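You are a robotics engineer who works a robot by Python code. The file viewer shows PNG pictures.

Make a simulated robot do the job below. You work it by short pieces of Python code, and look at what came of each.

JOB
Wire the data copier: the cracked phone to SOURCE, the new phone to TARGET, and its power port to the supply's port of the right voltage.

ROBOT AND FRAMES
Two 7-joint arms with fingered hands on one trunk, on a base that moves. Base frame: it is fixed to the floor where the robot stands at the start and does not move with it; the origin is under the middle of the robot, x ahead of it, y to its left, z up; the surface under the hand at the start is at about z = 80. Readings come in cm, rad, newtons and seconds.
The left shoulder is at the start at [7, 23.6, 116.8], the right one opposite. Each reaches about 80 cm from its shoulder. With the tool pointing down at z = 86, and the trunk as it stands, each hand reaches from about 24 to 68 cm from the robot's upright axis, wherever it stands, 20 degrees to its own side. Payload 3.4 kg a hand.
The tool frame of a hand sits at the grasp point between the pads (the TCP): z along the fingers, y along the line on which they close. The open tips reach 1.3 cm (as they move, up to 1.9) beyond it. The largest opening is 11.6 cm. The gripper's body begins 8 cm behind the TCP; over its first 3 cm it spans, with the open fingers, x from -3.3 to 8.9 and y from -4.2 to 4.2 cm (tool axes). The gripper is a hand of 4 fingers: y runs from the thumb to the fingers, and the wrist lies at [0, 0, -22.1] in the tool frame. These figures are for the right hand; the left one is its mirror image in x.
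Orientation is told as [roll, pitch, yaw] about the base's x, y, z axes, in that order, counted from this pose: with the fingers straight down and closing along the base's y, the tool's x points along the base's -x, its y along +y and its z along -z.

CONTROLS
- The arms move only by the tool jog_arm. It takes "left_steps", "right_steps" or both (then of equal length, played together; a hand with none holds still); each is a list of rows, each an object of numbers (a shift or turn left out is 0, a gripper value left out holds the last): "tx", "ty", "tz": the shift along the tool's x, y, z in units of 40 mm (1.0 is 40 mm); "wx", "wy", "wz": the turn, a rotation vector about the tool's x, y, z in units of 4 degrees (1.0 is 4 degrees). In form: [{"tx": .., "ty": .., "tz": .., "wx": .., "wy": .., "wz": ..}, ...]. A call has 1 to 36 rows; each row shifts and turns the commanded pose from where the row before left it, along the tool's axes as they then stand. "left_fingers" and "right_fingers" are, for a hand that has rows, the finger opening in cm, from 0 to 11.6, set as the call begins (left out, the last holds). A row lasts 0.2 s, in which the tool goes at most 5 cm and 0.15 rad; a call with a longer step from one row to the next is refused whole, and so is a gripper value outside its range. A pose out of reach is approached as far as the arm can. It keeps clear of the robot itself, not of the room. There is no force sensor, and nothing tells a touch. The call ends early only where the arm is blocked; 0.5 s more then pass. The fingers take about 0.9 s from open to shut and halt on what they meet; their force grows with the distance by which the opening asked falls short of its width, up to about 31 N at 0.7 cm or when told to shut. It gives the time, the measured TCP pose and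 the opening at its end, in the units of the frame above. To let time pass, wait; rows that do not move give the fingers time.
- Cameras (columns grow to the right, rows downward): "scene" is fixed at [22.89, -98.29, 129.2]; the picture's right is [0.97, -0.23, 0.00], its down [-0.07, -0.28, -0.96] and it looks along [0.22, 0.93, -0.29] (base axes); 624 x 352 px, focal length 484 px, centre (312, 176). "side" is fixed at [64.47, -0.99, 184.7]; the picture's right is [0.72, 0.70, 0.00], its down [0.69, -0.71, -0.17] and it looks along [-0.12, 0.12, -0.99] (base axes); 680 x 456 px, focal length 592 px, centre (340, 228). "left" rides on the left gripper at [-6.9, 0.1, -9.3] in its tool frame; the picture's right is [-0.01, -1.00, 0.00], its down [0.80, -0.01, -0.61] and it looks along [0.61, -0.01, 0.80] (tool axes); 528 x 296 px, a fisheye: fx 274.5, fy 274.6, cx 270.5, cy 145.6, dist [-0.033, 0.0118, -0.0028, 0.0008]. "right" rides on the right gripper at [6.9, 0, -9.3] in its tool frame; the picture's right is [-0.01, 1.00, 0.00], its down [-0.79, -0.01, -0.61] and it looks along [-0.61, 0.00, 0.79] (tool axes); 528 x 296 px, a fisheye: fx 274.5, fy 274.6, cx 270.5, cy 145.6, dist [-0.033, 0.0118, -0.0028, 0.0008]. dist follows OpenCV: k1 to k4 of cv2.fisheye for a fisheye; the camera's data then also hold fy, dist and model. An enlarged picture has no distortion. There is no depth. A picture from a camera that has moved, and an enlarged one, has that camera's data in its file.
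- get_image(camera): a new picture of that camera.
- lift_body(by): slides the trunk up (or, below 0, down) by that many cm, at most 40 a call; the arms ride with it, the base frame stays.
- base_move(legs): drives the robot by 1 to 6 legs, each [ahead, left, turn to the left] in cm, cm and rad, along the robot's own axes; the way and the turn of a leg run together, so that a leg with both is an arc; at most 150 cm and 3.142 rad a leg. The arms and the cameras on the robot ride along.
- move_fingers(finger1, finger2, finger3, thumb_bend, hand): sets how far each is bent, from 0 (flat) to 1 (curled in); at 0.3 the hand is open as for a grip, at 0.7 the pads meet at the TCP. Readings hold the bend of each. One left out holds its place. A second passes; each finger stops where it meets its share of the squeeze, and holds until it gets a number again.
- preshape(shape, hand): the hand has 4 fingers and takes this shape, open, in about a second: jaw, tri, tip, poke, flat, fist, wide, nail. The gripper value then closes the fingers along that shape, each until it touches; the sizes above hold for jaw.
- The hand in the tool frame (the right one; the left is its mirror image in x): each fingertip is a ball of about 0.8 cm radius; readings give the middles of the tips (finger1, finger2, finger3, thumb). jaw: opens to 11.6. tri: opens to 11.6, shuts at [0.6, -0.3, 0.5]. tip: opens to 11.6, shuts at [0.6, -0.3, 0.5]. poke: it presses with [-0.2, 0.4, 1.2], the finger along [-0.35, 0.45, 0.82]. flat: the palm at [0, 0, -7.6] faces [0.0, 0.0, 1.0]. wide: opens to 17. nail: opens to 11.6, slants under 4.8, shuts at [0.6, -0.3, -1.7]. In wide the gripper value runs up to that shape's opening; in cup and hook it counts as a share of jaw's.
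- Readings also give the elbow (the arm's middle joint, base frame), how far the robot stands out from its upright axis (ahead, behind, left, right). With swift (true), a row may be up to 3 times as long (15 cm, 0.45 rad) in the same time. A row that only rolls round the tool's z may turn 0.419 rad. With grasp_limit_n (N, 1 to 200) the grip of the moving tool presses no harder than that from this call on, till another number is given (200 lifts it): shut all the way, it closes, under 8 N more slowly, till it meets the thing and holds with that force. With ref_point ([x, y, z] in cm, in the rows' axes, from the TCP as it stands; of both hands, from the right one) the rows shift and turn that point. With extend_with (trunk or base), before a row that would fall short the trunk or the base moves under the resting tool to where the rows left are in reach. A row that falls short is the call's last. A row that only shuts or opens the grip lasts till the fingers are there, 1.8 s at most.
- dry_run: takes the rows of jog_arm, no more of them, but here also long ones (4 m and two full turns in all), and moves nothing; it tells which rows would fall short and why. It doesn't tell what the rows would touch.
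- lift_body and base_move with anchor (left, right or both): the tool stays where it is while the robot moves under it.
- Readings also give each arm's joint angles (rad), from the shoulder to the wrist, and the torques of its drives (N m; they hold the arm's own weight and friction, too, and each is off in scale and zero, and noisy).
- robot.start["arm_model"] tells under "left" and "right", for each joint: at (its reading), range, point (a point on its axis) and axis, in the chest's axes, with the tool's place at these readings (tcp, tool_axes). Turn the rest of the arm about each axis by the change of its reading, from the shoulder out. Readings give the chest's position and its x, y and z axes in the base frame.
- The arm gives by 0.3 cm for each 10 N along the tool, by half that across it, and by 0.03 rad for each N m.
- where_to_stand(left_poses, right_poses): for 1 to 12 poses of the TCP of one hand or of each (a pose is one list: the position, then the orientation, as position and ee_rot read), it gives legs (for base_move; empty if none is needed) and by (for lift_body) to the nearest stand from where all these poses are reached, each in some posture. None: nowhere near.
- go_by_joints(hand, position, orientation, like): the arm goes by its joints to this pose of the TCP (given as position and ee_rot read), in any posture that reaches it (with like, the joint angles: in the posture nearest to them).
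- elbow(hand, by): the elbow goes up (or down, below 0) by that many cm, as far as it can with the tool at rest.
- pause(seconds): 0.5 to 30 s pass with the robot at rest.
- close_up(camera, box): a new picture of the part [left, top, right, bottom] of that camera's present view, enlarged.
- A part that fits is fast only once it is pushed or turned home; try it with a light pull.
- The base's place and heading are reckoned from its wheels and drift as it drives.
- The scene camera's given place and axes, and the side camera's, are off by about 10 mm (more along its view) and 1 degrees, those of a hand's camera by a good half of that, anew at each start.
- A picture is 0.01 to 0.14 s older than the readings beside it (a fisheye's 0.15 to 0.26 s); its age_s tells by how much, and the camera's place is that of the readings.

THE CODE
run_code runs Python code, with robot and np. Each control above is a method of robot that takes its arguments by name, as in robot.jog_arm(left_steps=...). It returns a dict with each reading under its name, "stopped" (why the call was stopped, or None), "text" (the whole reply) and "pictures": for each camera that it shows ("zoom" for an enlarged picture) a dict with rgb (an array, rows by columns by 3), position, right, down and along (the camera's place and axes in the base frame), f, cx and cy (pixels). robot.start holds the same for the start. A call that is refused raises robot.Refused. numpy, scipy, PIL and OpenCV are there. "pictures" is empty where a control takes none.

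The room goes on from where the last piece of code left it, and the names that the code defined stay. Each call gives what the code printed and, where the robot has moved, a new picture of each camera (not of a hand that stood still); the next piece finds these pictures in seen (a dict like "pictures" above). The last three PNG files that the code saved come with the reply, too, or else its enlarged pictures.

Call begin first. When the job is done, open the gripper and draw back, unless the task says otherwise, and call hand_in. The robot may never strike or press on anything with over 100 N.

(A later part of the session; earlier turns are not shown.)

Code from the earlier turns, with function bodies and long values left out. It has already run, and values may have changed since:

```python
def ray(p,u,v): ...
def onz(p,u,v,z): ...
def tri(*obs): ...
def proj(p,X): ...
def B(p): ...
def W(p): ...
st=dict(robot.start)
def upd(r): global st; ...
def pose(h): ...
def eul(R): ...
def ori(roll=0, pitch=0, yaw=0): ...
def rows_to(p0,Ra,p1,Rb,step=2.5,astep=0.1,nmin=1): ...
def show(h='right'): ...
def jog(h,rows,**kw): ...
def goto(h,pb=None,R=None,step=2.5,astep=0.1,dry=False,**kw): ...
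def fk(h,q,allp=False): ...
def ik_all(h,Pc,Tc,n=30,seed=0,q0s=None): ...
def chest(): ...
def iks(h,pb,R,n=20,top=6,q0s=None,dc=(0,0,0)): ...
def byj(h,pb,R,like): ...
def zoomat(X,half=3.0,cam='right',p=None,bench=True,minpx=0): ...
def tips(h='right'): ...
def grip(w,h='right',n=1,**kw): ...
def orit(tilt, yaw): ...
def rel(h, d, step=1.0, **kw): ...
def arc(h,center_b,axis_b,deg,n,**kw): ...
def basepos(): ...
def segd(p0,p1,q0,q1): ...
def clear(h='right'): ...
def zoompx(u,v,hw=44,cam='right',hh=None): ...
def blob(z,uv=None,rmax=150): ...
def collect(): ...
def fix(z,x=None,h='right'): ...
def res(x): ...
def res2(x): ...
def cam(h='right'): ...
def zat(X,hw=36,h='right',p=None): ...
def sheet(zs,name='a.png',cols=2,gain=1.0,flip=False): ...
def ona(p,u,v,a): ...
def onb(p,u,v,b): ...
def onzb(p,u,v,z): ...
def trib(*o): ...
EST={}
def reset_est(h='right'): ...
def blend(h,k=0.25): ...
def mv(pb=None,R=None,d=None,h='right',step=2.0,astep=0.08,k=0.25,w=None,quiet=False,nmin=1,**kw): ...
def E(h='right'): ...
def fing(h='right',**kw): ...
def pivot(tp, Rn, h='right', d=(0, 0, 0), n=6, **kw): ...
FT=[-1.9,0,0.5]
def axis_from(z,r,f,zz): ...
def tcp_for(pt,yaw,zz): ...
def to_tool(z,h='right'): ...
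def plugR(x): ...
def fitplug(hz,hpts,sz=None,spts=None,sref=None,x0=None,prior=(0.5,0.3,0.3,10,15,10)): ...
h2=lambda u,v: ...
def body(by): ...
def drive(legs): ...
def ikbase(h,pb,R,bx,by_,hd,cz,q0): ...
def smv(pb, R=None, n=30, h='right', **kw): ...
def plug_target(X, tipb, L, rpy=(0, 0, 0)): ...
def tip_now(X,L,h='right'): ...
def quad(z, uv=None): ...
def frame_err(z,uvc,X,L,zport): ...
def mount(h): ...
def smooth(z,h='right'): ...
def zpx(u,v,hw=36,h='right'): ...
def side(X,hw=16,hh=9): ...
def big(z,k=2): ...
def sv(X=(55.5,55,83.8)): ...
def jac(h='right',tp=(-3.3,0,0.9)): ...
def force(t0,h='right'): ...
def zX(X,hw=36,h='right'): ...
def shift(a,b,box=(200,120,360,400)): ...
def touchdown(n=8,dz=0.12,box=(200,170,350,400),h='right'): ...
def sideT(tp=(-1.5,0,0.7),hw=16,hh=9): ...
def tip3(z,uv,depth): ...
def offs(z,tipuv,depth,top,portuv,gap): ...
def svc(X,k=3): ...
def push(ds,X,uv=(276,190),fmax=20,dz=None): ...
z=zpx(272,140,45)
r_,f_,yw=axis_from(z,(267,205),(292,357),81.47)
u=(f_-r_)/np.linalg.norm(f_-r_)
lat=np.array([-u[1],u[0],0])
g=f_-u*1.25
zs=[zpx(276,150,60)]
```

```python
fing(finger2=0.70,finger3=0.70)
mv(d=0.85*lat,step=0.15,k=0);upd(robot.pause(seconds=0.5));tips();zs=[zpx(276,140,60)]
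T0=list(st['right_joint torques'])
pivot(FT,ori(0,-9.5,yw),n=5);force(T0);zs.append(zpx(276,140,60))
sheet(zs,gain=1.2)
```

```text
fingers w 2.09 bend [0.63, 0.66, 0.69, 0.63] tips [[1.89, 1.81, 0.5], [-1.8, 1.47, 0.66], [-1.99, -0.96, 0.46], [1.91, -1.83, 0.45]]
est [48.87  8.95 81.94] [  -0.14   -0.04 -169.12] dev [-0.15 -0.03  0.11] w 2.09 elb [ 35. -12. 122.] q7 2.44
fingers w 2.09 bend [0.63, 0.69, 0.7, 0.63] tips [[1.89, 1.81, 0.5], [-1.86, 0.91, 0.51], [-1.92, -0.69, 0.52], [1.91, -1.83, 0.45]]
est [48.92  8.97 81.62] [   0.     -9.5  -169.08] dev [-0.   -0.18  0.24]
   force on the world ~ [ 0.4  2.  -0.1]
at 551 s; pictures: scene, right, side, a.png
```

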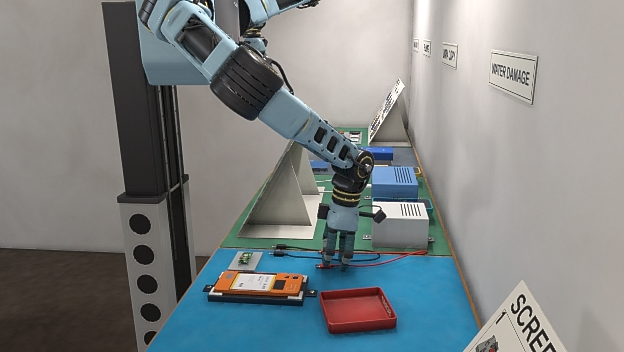

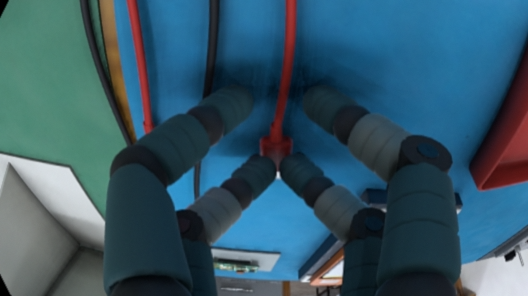

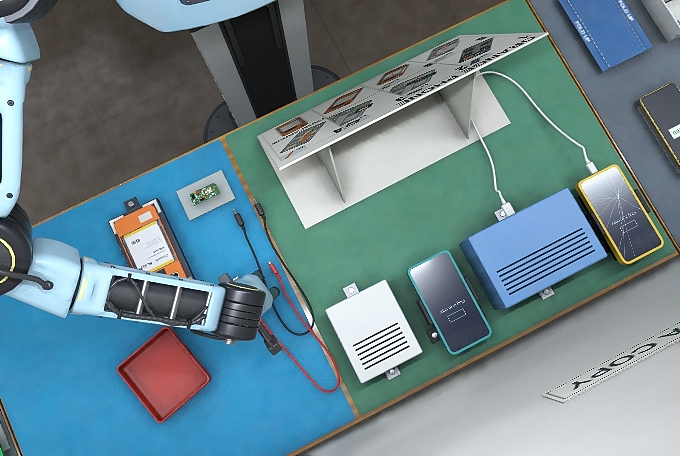

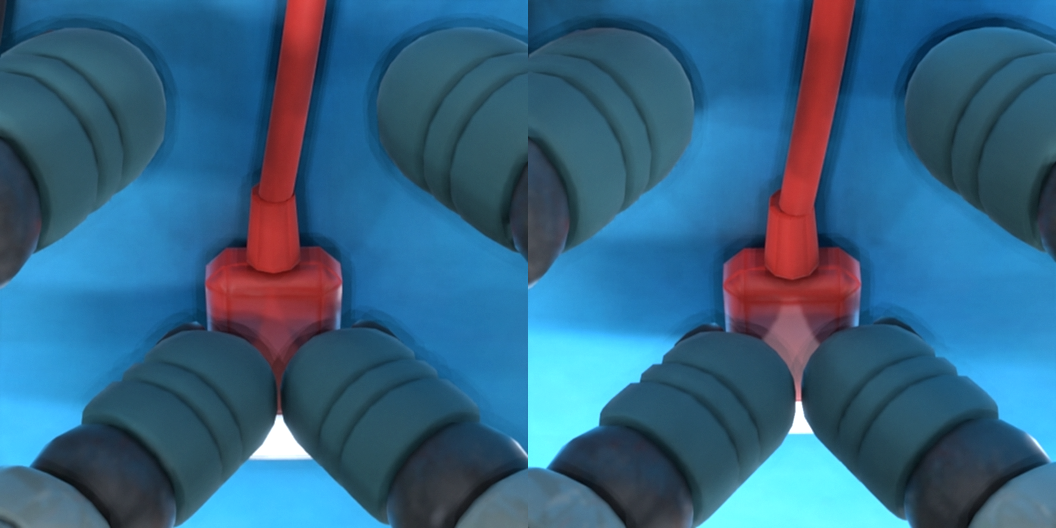

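```python
pivot(FT,ori(0,-11,yw),n=2)
fing(finger1=0.715,thumb=0.735);upd(robot.pause(seconds=0.5));tips();force(T0);zs=[zpx(276,140,60)]
pivot([1.9,0,0.25],ori(0,-14,yw),d=[0,0,-0.08],n=3)
fing(finger2=0.625,finger3=0.625);upd(robot.pause(seconds=0.5));zs.append(zpx(276,140,60))
pivot([1.9,0,0.25],ori(0,-2,yw),n=8);tips();force(T0);zs.append(zpx(276,140,60))
sheet(zs,gain=1.2,cols=3)
```

```text
est [48.92  8.97 81.57] [   0.    -11.   -169.08] dev [ 0.15 -0.01  0.21]
fingers w 0.8 bend [0.64, 0.7, 0.7, 0.72] tips [[1.95, 1.74, 0.64], [-1.91, 0.67, 0.49], [-1.97, -0.83, 0.5], [1.89, -0.64, 0.44]]
fingers w 0.8 bend [0.64, 0.7, 0.7, 0.72] tips [[1.95, 1.74, 0.64], [-1.91, 0.67, 0.49], [-1.97, -0.83, 0.5], [1.89, -0.64, 0.44]]
   force on the world ~ [-0.9  3.3 -3.1]
est [48.96  8.97 81.58] [   0.    -14.   -169.08] dev [ 0.02 -0.14  0.47]
fingers w 0.78 bend [0.64, 0.62, 0.62, 0.72] tips [[1.9, 1.55, 0.57], [-1.92, 1.9, 0.45], [-2.0, -1.94, 0.46], [1.89, -0.64, 0.44]]
est [48.85  8.95 81.2 ] [   0.     -2.   -169.08] dev [-0.01 -0.18  0.33]
fingers w 0.84 bend [0.64, 0.62, 0.62, 0.72] tips [[1.92, 1.72, 0.61], [-1.91, 1.97, 0.51], [-2.0, -1.94, 0.46], [1.89, -0.64, 0.44]]
   force on the world ~ [ 1.1  3.1 -3.2]
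at 558 s; pictures: scene, right, side, a.png
```

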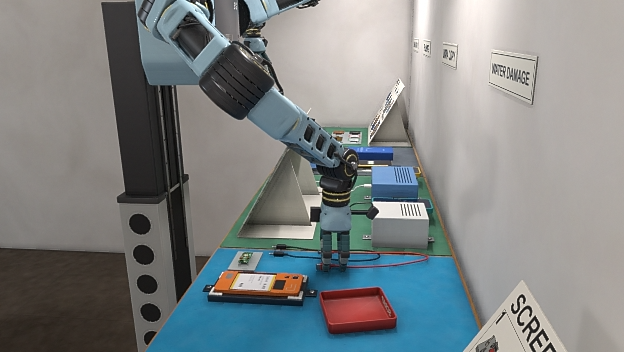

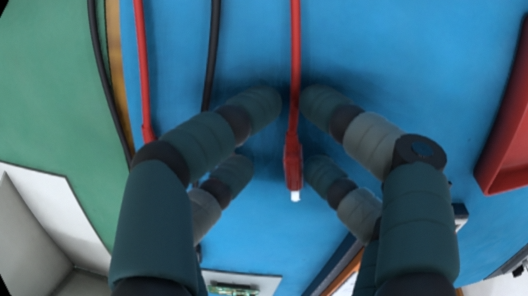

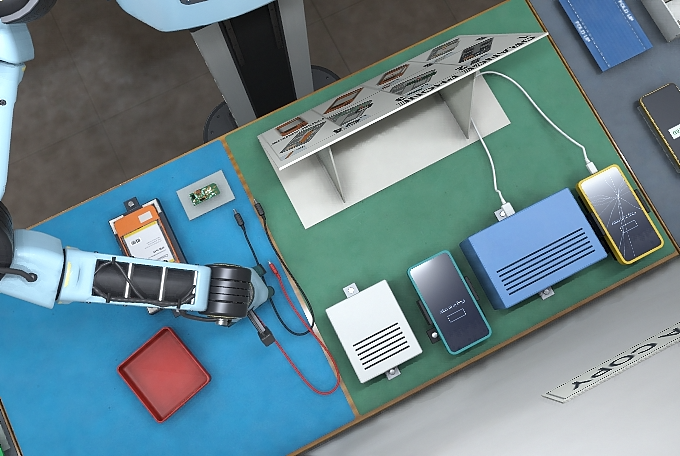

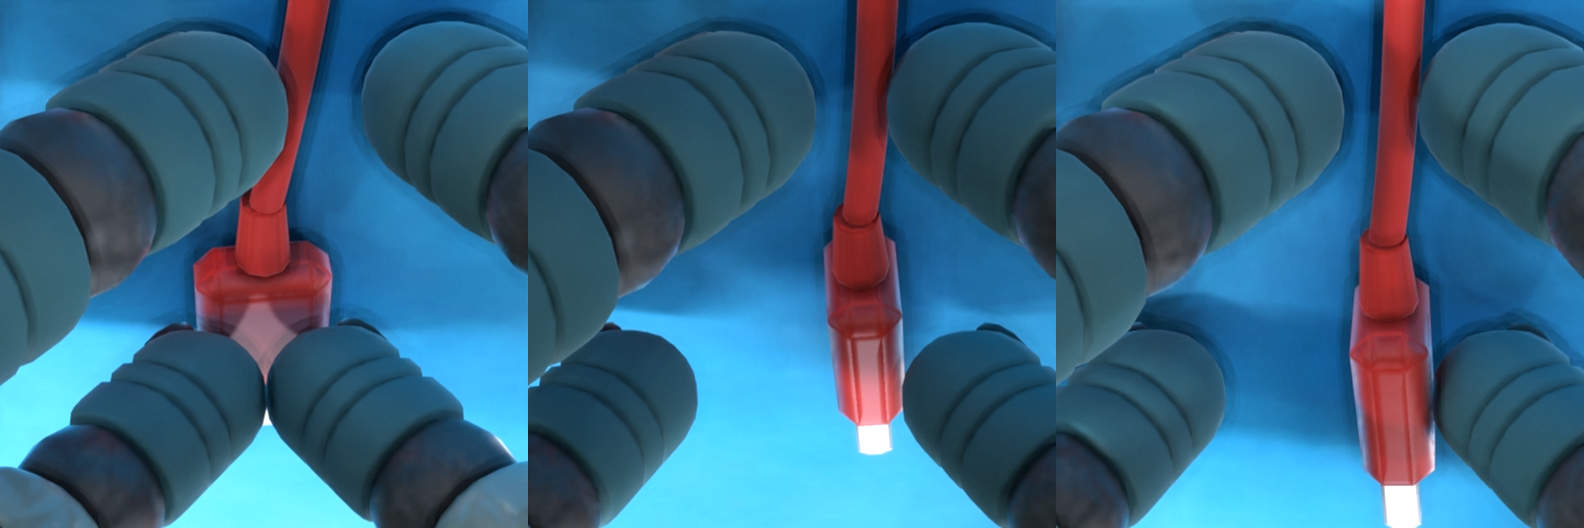

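```python
mv(d=[0,0,0.6],step=0.3,k=0);mv(d=[0,0,1.9],step=0.6,w=2.0)
mv(d=0.85*lat,R=ori(0,0,yw));upd(robot.pause(seconds=0.5))
z=zpx(272,140,45);sheet([z],cols=1,gain=1.2)
```

```text
est [48.85  8.95 81.8 ] [   0.     -2.   -169.08] dev [ 0.02 -0.11  0.07] w 0.71 elb [ 35. -11. 122.] q7 2.42
est [48.88  8.91 83.7 ] [   0.01   -2.   -169.14] dev [ 0.11 -0.18  0.01] w 2.04 elb [ 35. -12. 123.] q7 2.42
est [49.03  8.06 83.68] [   0.04   -0.1  -169.01] dev [-0.03 -0.05 -0.06] w 2.04 elb [ 34. -13. 123.] q7 2.42
at 562 s; pictures: scene, right, side, a.png
```

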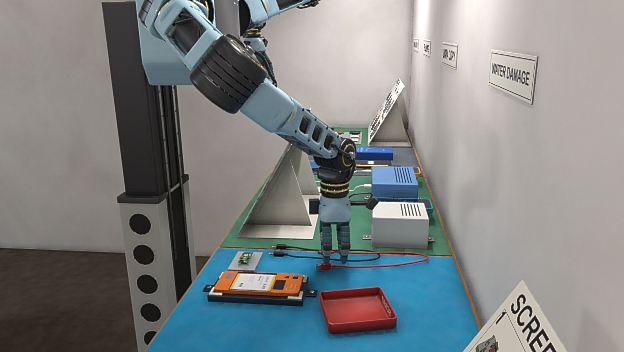

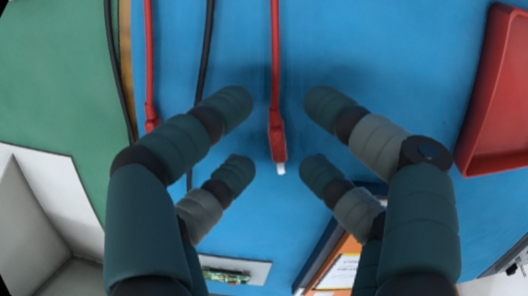

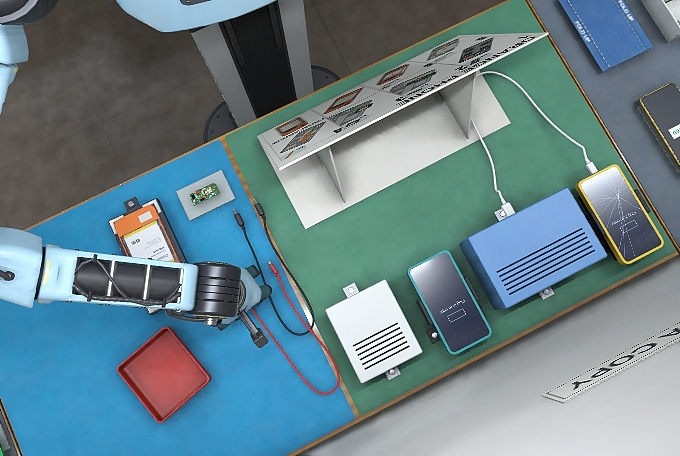

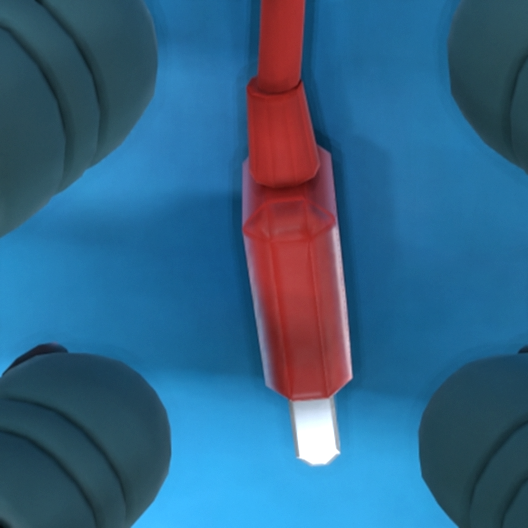

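```python
r_,f_,yw0=axis_from(z,(289,240),(311,396),81.5)
u=(f_-r_)/np.linalg.norm(f_-r_);g=f_-u*1.25
yw=-170.;u=np.array([np.cos(np.radians(yw)),np.sin(np.radians(yw)),0]);lat=np.array([-u[1],u[0],0])
mv(tcp_for(g-0.25*lat,yw,83.5),ori(0,0,yw),grasp_limit_n=20)
mv(tcp_for(g-0.25*lat,yw,82.1),step=0.4)
mv(d=-1.2*lat+[0,0,-0.03],step=0.15,k=0.1)
mv(d=-0.95*lat+[0,0,-0.12],step=0.15,k=0);zs=[zpx(276,140,60)]
fing(finger2=0.70,finger3=0.70)
mv(d=1.0*lat,step=0.15,k=0);upd(robot.pause(seconds=0.5));tips();zs.append(zpx(276,140,60))
sheet(zs,gain=1.2)
```

```text
rear [48.    7.86 81.5 ] front [46.18  7.27 81.5 ] yaw -162.1 len 1.91
est [49.17  8.24 83.53] [  -0.04   -0.   -169.98] dev [-0.08  0.06  0.12] w 2.04 elb [ 34. -12. 123.] q7 2.44
est [49.16  8.24 82.11] [  -0.08   -0.01 -170.  ] dev [-0.13  0.05  0.04] w 2.04 elb [ 34. -12. 122.] q7 2.44
est [48.96  9.42 82.09] [  -0.07   -0.02 -170.01] dev [ 0.05 -0.01  0.07] w 2.04 elb [ 35. -11. 122.] q7 2.46
est [48.79 10.36 81.97] [  -0.07   -0.02 -170.01] dev [-0.07  0.02  0.1 ] w 2.04 elb [ 35. -11. 122.] q7 2.50
fingers w 2.11 bend [0.63, 0.64, 0.7, 0.63] tips [[1.98, 1.77, 0.52], [-1.89, 1.63, 0.6], [-1.9, -0.93, 0.38], [1.87, -1.8, 0.45]]
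est [48.97  9.37 81.97] [  -0.07   -0.02 -170.01] dev [-0.12  0.05  0.06] w 2.11 elb [ 35. -11. 122.] q7 2.47
fingers w 2.11 bend [0.63, 0.67, 0.7, 0.63] tips [[1.98, 1.77, 0.52], [-1.96, 1.21, 0.49], [-1.97, -0.91, 0.33], [1.87, -1.8, 0.45]]
at 571 s; pictures: scene, right, side, a.png
```

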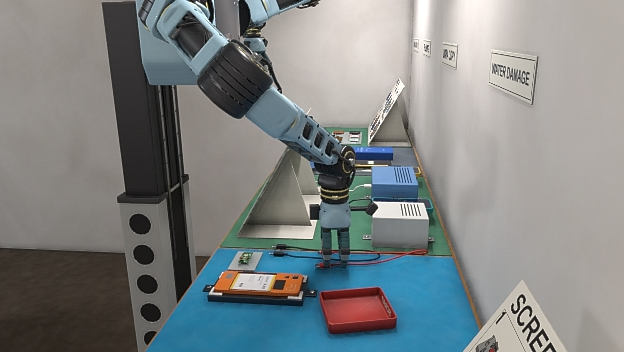

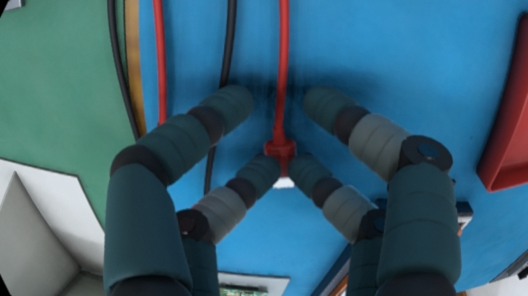

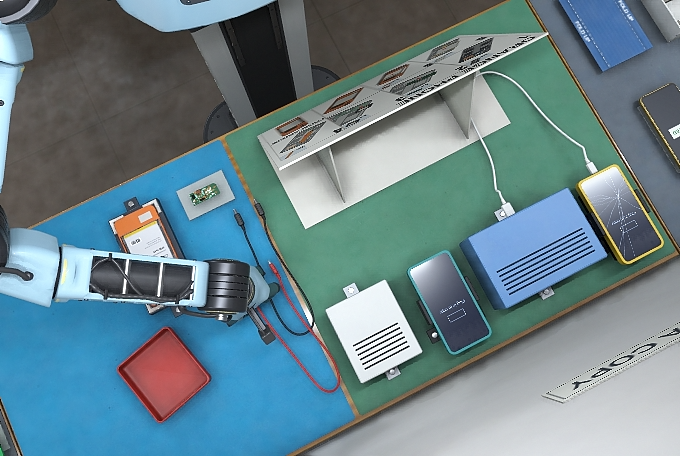

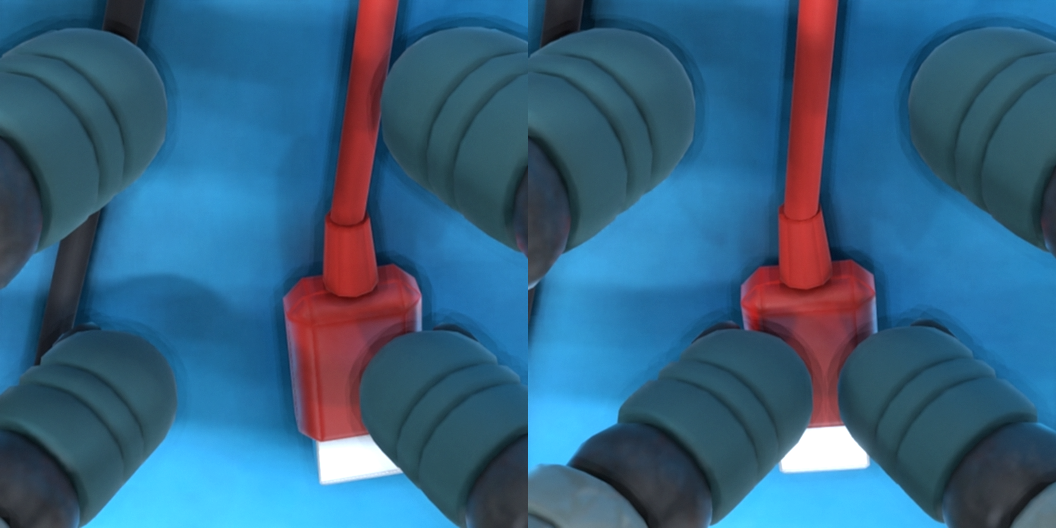

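```python
fing(finger1=0.68,thumb=0.685)
pivot(FT,ori(0,-5,yw),n=3);T0=list(st['right_joint torques'])
for pt in (-7,-8.5,-10):
    pivot(FT,ori(0,pt,yw),n=1);F=force(T0)
tips();zs=[zpx(276,140,60),sideT((0.5,0,0.7),22,12)]
sheet(zs,gain=1.2)
```

```text
fingers w 0.76 bend [0.68, 0.67, 0.7, 0.68] tips [[1.94, 1.08, 0.53], [-1.96, 1.21, 0.49], [-1.83, -0.78, 0.46], [1.9, -1.11, 0.56]]
est [49.    9.38 81.8 ] [   0.   -5. -170.] dev [-0.01 -0.05  0.13]
est [49.01  9.38 81.73] [   0.   -7. -170.] dev [ 0.07 -0.11  0.08]
   force on the world ~ [-0.1 -0.   1.7]
est [49.02  9.38 81.68] [  -0.    -8.5 -170. ] dev [-0.03  0.02  0.04]
   force on the world ~ [1.1 0.2 0.5]
est [49.02  9.38 81.63] [   0.  -10. -170.] dev [-0.01 -0.02  0.1 ]
   force on the world ~ [-0.3  0.2 -1.3]
fingers w 0.67 bend [0.68, 0.68, 0.7, 0.68] tips [[1.94, 1.08, 0.53], [-1.89, 1.09, 0.52], [-1.89, -0.76, 0.51], [1.78, -1.12, 0.5]]
at 576 s; pictures: scene, right, side, a.png
```

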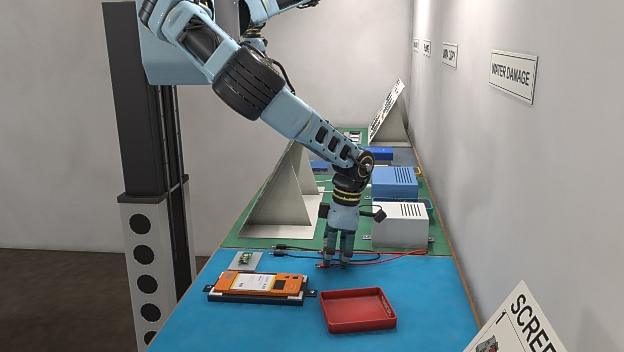

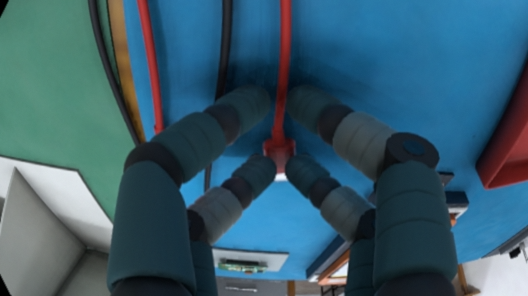

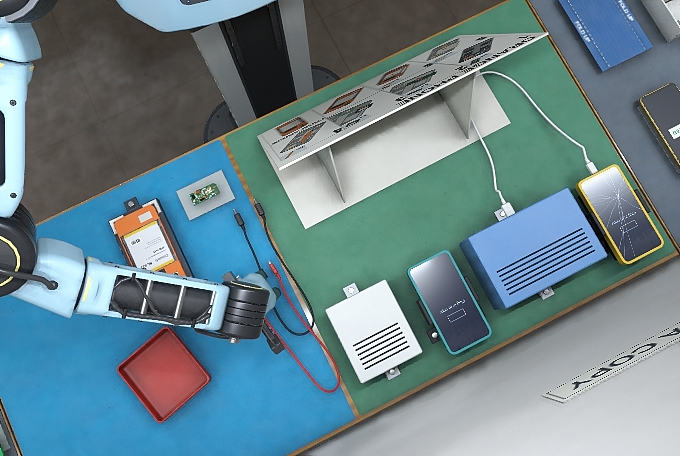

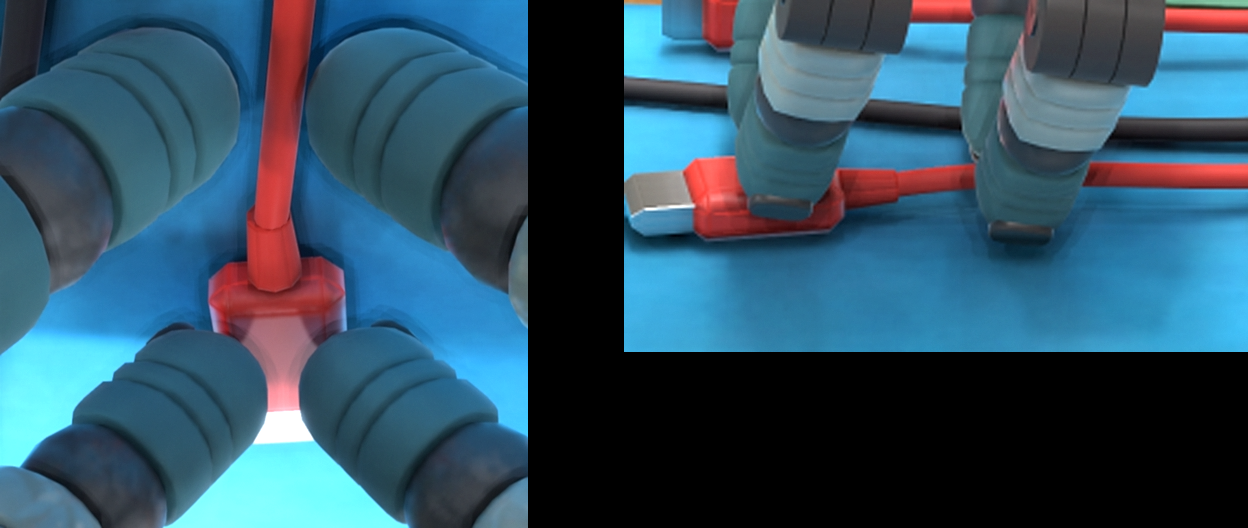

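```python
fing(finger1=0.735,thumb=0.735);upd(robot.pause(seconds=0.5));tips();force(T0);zs=[zpx(276,140,60)]
pivot([1.9,0,0.4],ori(0,-13,yw),n=3);zs.append(zpx(276,140,60));zs.append(sideT((0.5,0,0.7),22,12))
sheet(zs,gain=1.2,cols=3)
```

```text
fingers w 0.04 bend [0.7, 0.68, 0.7, 0.7] tips [[1.89, 0.94, 0.4], [-1.89, 1.09, 0.52], [-1.89, -0.76, 0.51], [1.8, -0.64, 0.58]]
fingers w 0.04 bend [0.7, 0.68, 0.7, 0.7] tips [[1.89, 0.94, 0.4], [-1.89, 1.09, 0.52], [-1.89, -0.76, 0.51], [1.8, -0.64, 0.58]]
   force on the world ~ [ 0.3 -0.8 -1. ]
est [49.06  9.39 81.72] [   0.  -13. -170.] dev [-0.01  0.16  0.13]
at 579 s; pictures: scene, right, side, a.png
```

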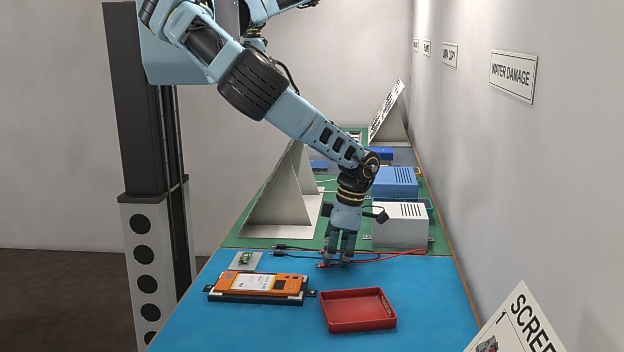

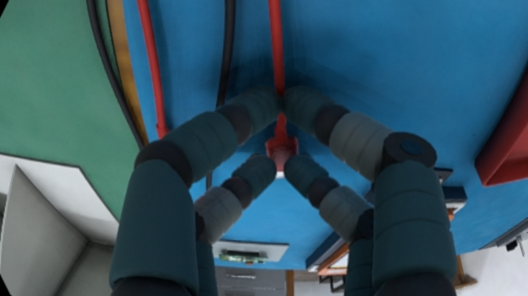

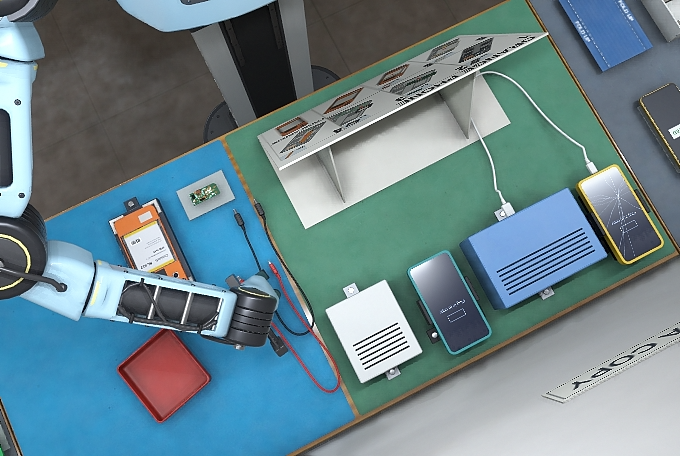

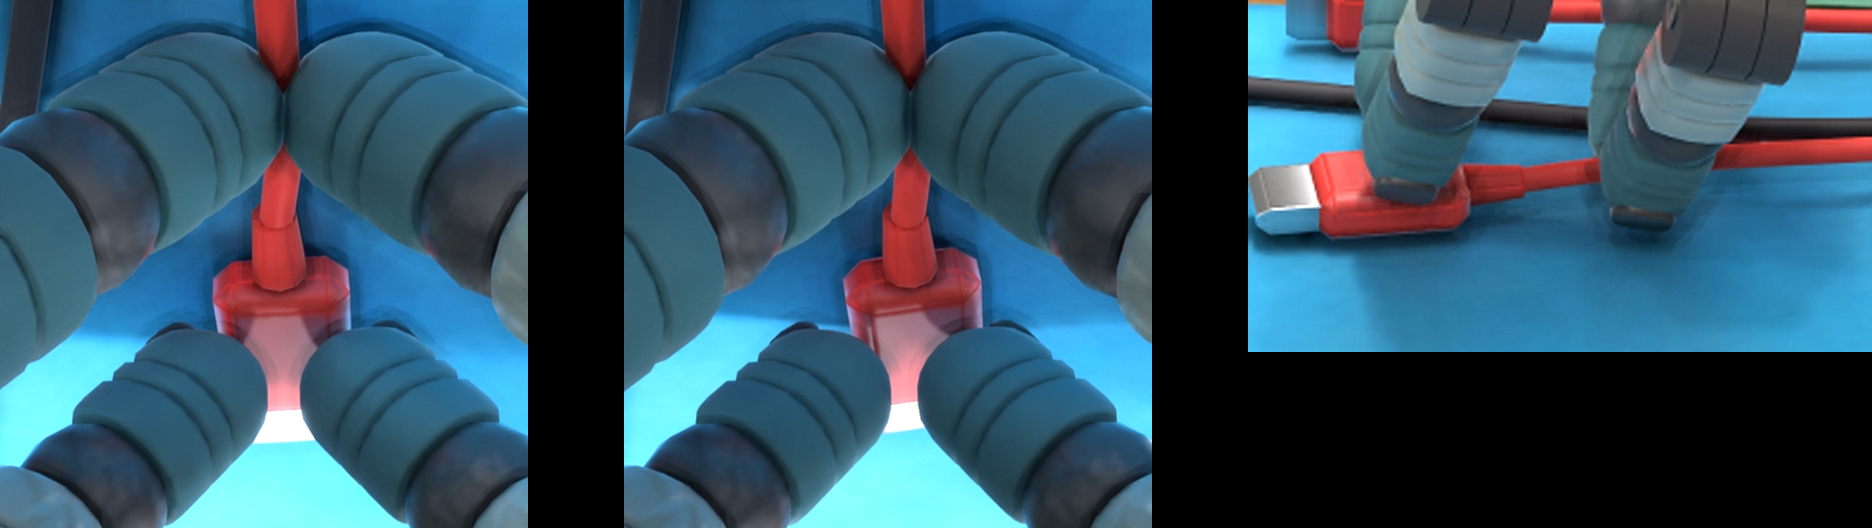

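```python
fing(finger2=0.615,finger3=0.615,finger1=0.75,thumb=0.75);upd(robot.pause(seconds=0.5));tips();zs=[zpx(276,160,50)]
RP=np.array([1.9,0.15,0.8])
pivot(RP,ori(0,0,yw),d=[0,0,0.7],n=6);zs.append(zpx(276,160,50));zs.append(sideT((-0.5,0,0.7),22,12));tips()
P,R=EST['right'];print('rear pinch',B(P+R@RP),'front ball',B(P+R@FT))
sheet(zs,gain=1.2,cols=3)
```

```text
fingers w 0.0 bend [0.71, 0.61, 0.61, 0.69] tips [[1.88, 0.76, 0.27], [-1.94, 2.1, 0.44], [-1.9, -2.08, 0.49], [1.76, -0.75, 0.25]]
fingers w 0.0 bend [0.71, 0.61, 0.61, 0.68] tips [[1.88, 0.76, 0.27], [-1.94, 2.1, 0.44], [-1.9, -2.08, 0.49], [1.85, -0.68, 0.21]]
est [48.84  9.35 82.02] [   0.    0. -170.] dev [-0.08  0.06 -0.04]
fingers w 0.0 bend [0.71, 0.61, 0.61, 0.68] tips [[1.88, 0.76, 0.27], [-1.94, 2.1, 0.44], [-1.9, -2.08, 0.49], [1.85, -0.68, 0.21]]
rear pinch [50.73  9.53 81.22] front ball [46.97  9.02 81.52]
at 583 s; pictures: scene, right, side, a.png
```

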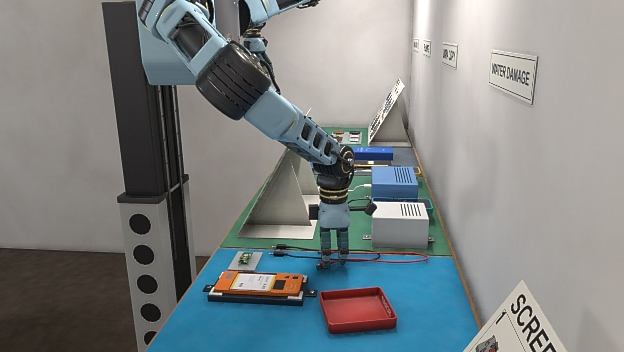

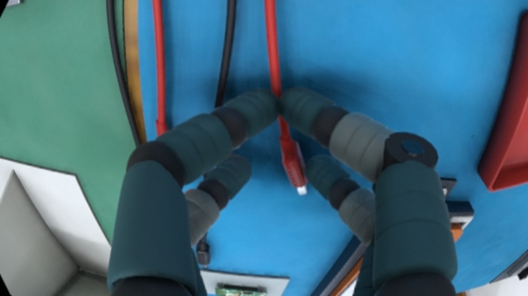

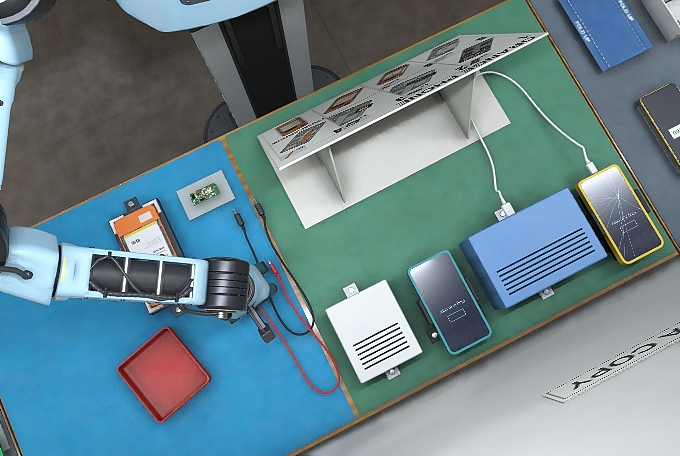

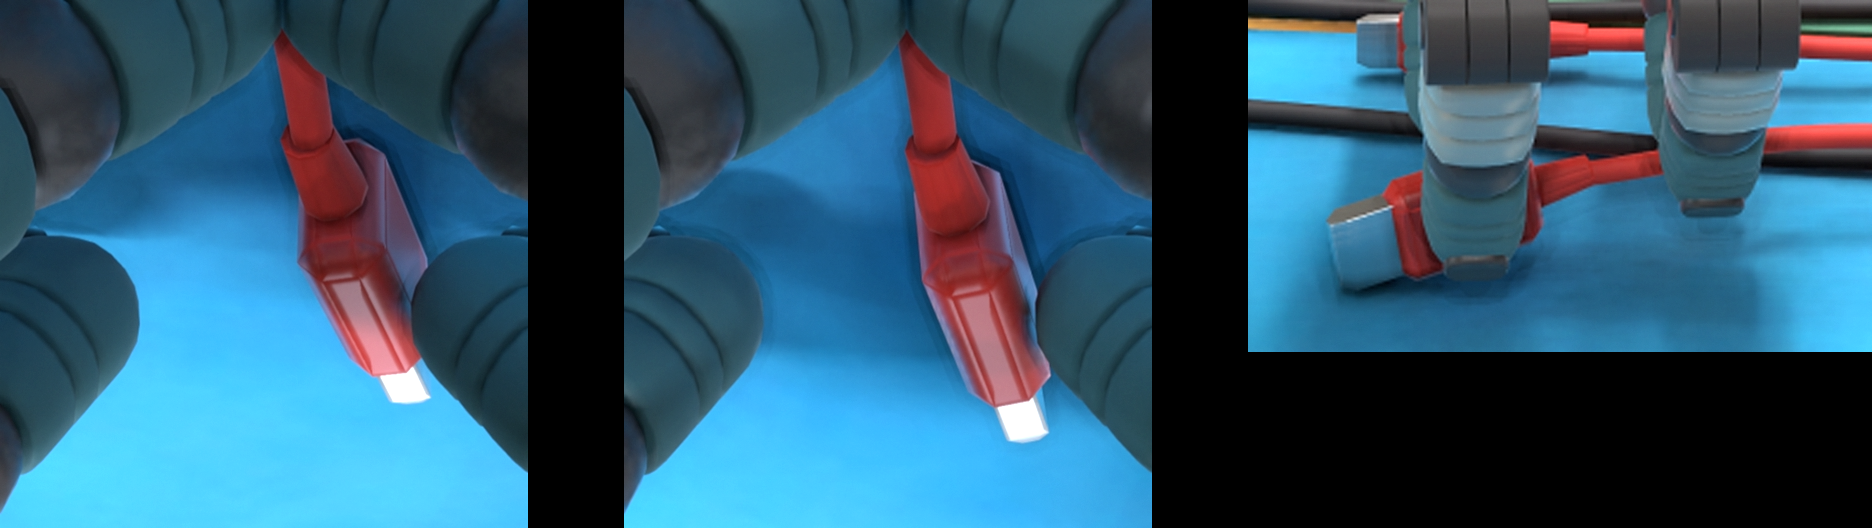

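```python
mv(d=[0,0,-0.3],k=0)
grip(0,grasp_limit_n=15);upd(robot.pause(seconds=0.7));tips();zs=[zpx(276,160,50)]
mv(d=[0,0,3],step=0.6);tips();zs.append(zpx(276,160,50))
sheet(zs,gain=1.2)
```

```text
est [48.84  9.35 81.72] [   0.    0. -170.] dev [-0.05  0.03  0.04] w 0.0 elb [ 35. -11. 122.] q7 2.48
jaw w 0.64 bend [0.67, 0.67, 0.69, 0.67] tips [[1.9, 1.27, 0.41], [-1.96, 1.35, 0.54], [-1.91, -0.91, 0.61], [1.78, -1.2, 0.42]]
jaw w 0.61 bend [0.72, 0.68, 0.7, 0.69] tips [[1.92, 0.42, 0.25], [-1.91, 1.08, 0.37], [-1.92, -0.62, 0.44], [1.91, -0.58, 0.17]]
est [48.85  9.32 84.69] [   0.03    0.04 -170.  ] dev [ 0.06 -0.13 -0.09] w 0.61 elb [ 34. -13. 123.] q7 2.49
jaw w 0.61 bend [0.72, 0.68, 0.7, 0.69] tips [[1.92, 0.42, 0.25], [-1.91, 1.08, 0.37], [-1.92, -0.62, 0.44], [1.91, -0.58, 0.17]]
at 587 s; pictures: scene, right, side, a.png
```

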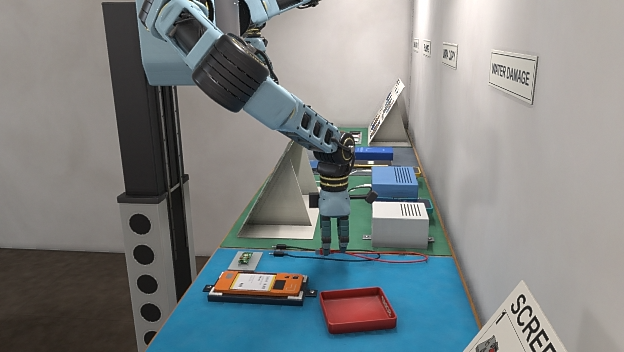

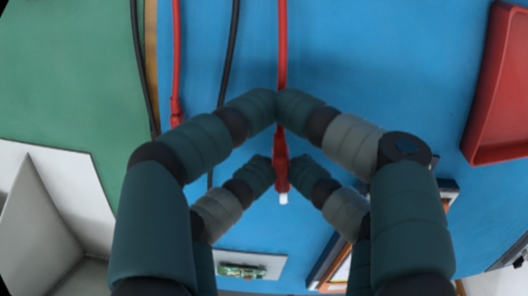

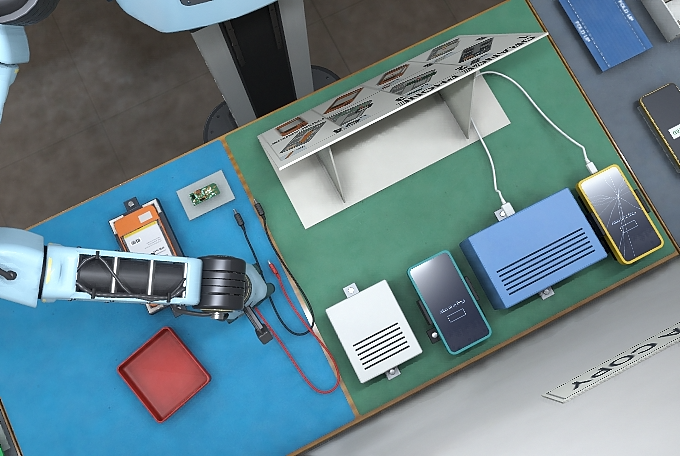

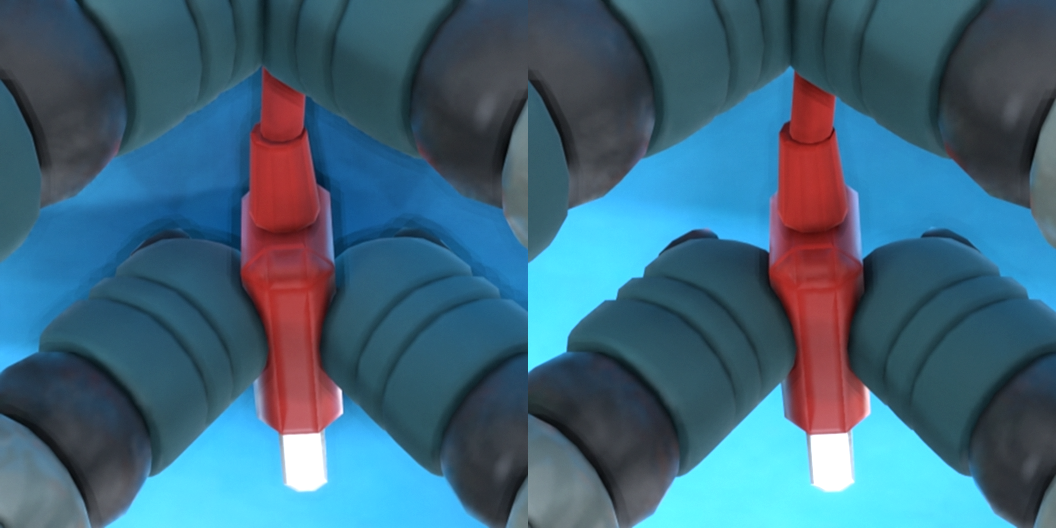

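```python
smv([52,11,100],ori(0,0,-160),n=14)
smv([49,13,114],ori(0,0,-140),n=14)
body(8)
smv([48,13,129],ori(0,0,-120),n=14)
z=robot.close_up(camera='scene',box=[290,190,430,280])
```

```text
right t 592.3 bench p [ 52.03  10.96 100.07] rpy [   0.11   -0.06 -160.21] w 0.61 elbow [ 35.31 -13.71 129.07] wrist [ 52.04  11.01 122.17] q [ 1.35  0.96 -1.68  1.99  1.33 -1.36  2.31]
right t 595.7 bench p [ 48.97  13.13 113.94] rpy [   0.23    0.   -140.04] w 0.61 elbow [ 35.23 -14.36 133.87] wrist [ 48.91  13.2  136.04] q [ 1.57  0.98 -1.49  2.18  1.61 -1.64  2.09]
right t 597.3 bench p [ 49.03  13.12 121.93] rpy [   0.17    0.   -140.04] w 0.61 elbow [ 35.47 -14.46 141.95] wrist [ 48.99  13.17 144.03] q [ 1.58  0.98 -1.5   2.18  1.62 -1.64  2.09]
[-92.3, 1.7]
right t 600.5 bench p [ 47.75  13.03 129.05] rpy [   0.      0.06 -120.27] w 0.61 elbow [ 35.45 -14.06 144.36] wrist [ 47.73  13.01 151.15] q [ 1.69  0.97 -1.36  2.17  1.79 -1.78  1.77]
at 601 s; pictures: scene, right, left, side, 779_zoom.png
```

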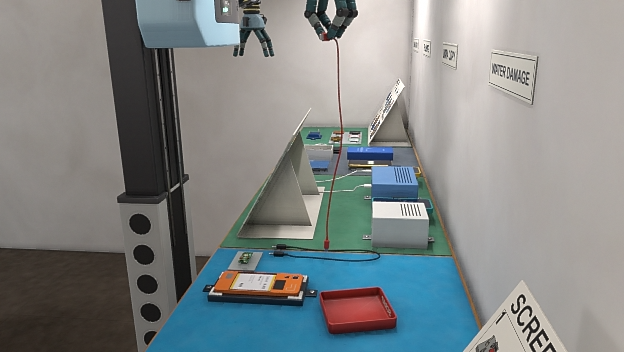

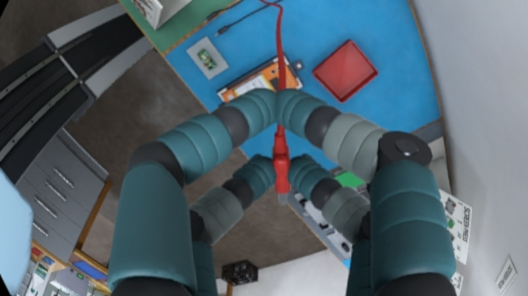

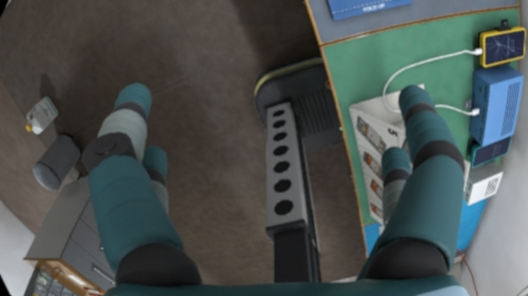

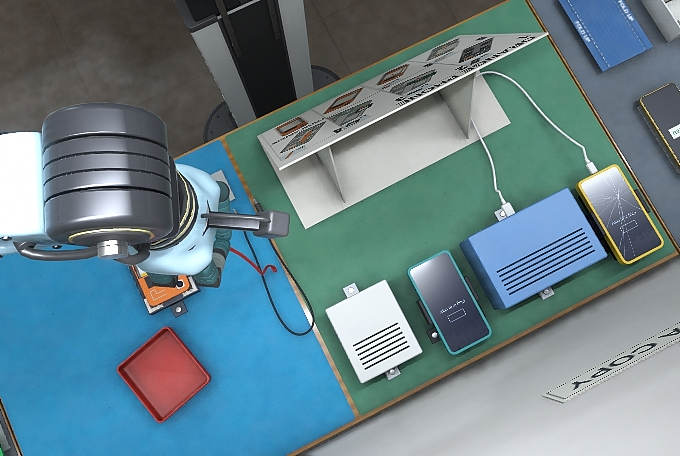

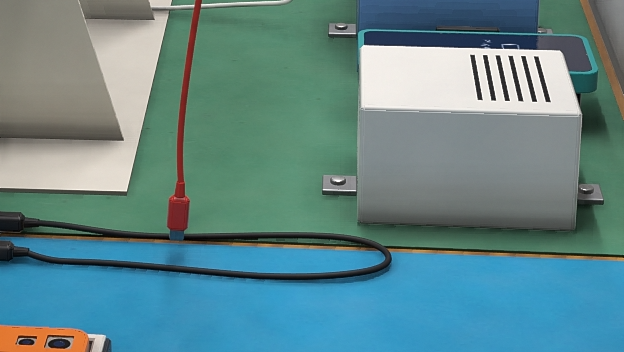

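```python
show()
print(st['text'] if 'text' in st else st.keys())
```

```text
right t 600.5 bench p [ 47.75  13.03 129.05] rpy [   0.      0.06 -120.27] w 0.61 elbow [ 35.45 -14.06 144.36] wrist [ 47.73  13.01 151.15] q [ 1.69  0.97 -1.36  2.17  1.79 -1.78  1.77]
clock: 600.5
left_position: [41.43, 80.78, 122.21]
left_ee_rot: [0.004, -0.002, 0.897]
left_gripper_width: 11.61
left_shape: jaw
left_bend: [0.3, 0.3, 0.3, 0.3]
left_fingertips: [[-1.8, 6.5, 0.5], [1.95, 6.51, 0.48], [1.89, -6.57, 0.47], [-1.88, -6.59, 0.52]]
left_joint angles: [-1.155, 2.555, -1.702, 1.986, 1.297, 1.339, -2.916]
left_joint torques: [4.01, 3.39, -5.4, -2.11, -0.04, 0.18, -0.04]
left_elbow: [57.65, 55.67, 150.52]
right_position: [49.37, -3.48, 129.05]
right_ee_rot: [0.0, 0.001, -2.436]
right_gripper_width: 0.61
right_shape: jaw
right_bend: [0.72, 0.68, 0.7, 0.69]
right_fingertips: [[1.92, 0.42, 0.25], [-1.91, 1.08, 0.37], [-1.92, -0.62, 0.44], [1.91, -0.58, 0.17]]
right_joint angles: [1.686, 0.974, -1.363, 2.168, 1.794, -1.78, 1.766]
right_joint torques: [9.63, -0.84, 6.39, -1.02, 0.07, -0.06, -0.05]
right_elbow: [28.81, -24.99, 144.36]
right joints allow a turn about the tool's z of: [1.222, -4.712]
trunk travel left (down, up): [-92.3, 1.7]
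robot x, y, heading: [19.46, 25.2, -0.321]
stands out: [43.3, 26.3, 69.2, 51.1]
chest position: [19.79, 25.22, 141.65]
chest axes: [[0.9484, -0.3171, -0.0018], [0.3171, 0.9484, -0.0008], [0.002, 0.0002, 1.0]]
at 601 s; pictures: none, as the robot has not moved
```

```python
from PIL import Image
a=robot.get_image(camera='side')['pictures']['side']; b=robot.get_image(camera='scene')['pictures']['scene']; c=robot.get_image(camera='right')['pictures']['right']
Image.fromarray(a['rgb']).resize((1360,912)).save('a.png'); Image.fromarray(b['rgb']).resize((1248,704)).save('b.png'); Image.fromarray(c['rgb']).resize((1056,592)).save('c.png')
```

```text
at 603 s; pictures: a.png, b.png, c.png
```

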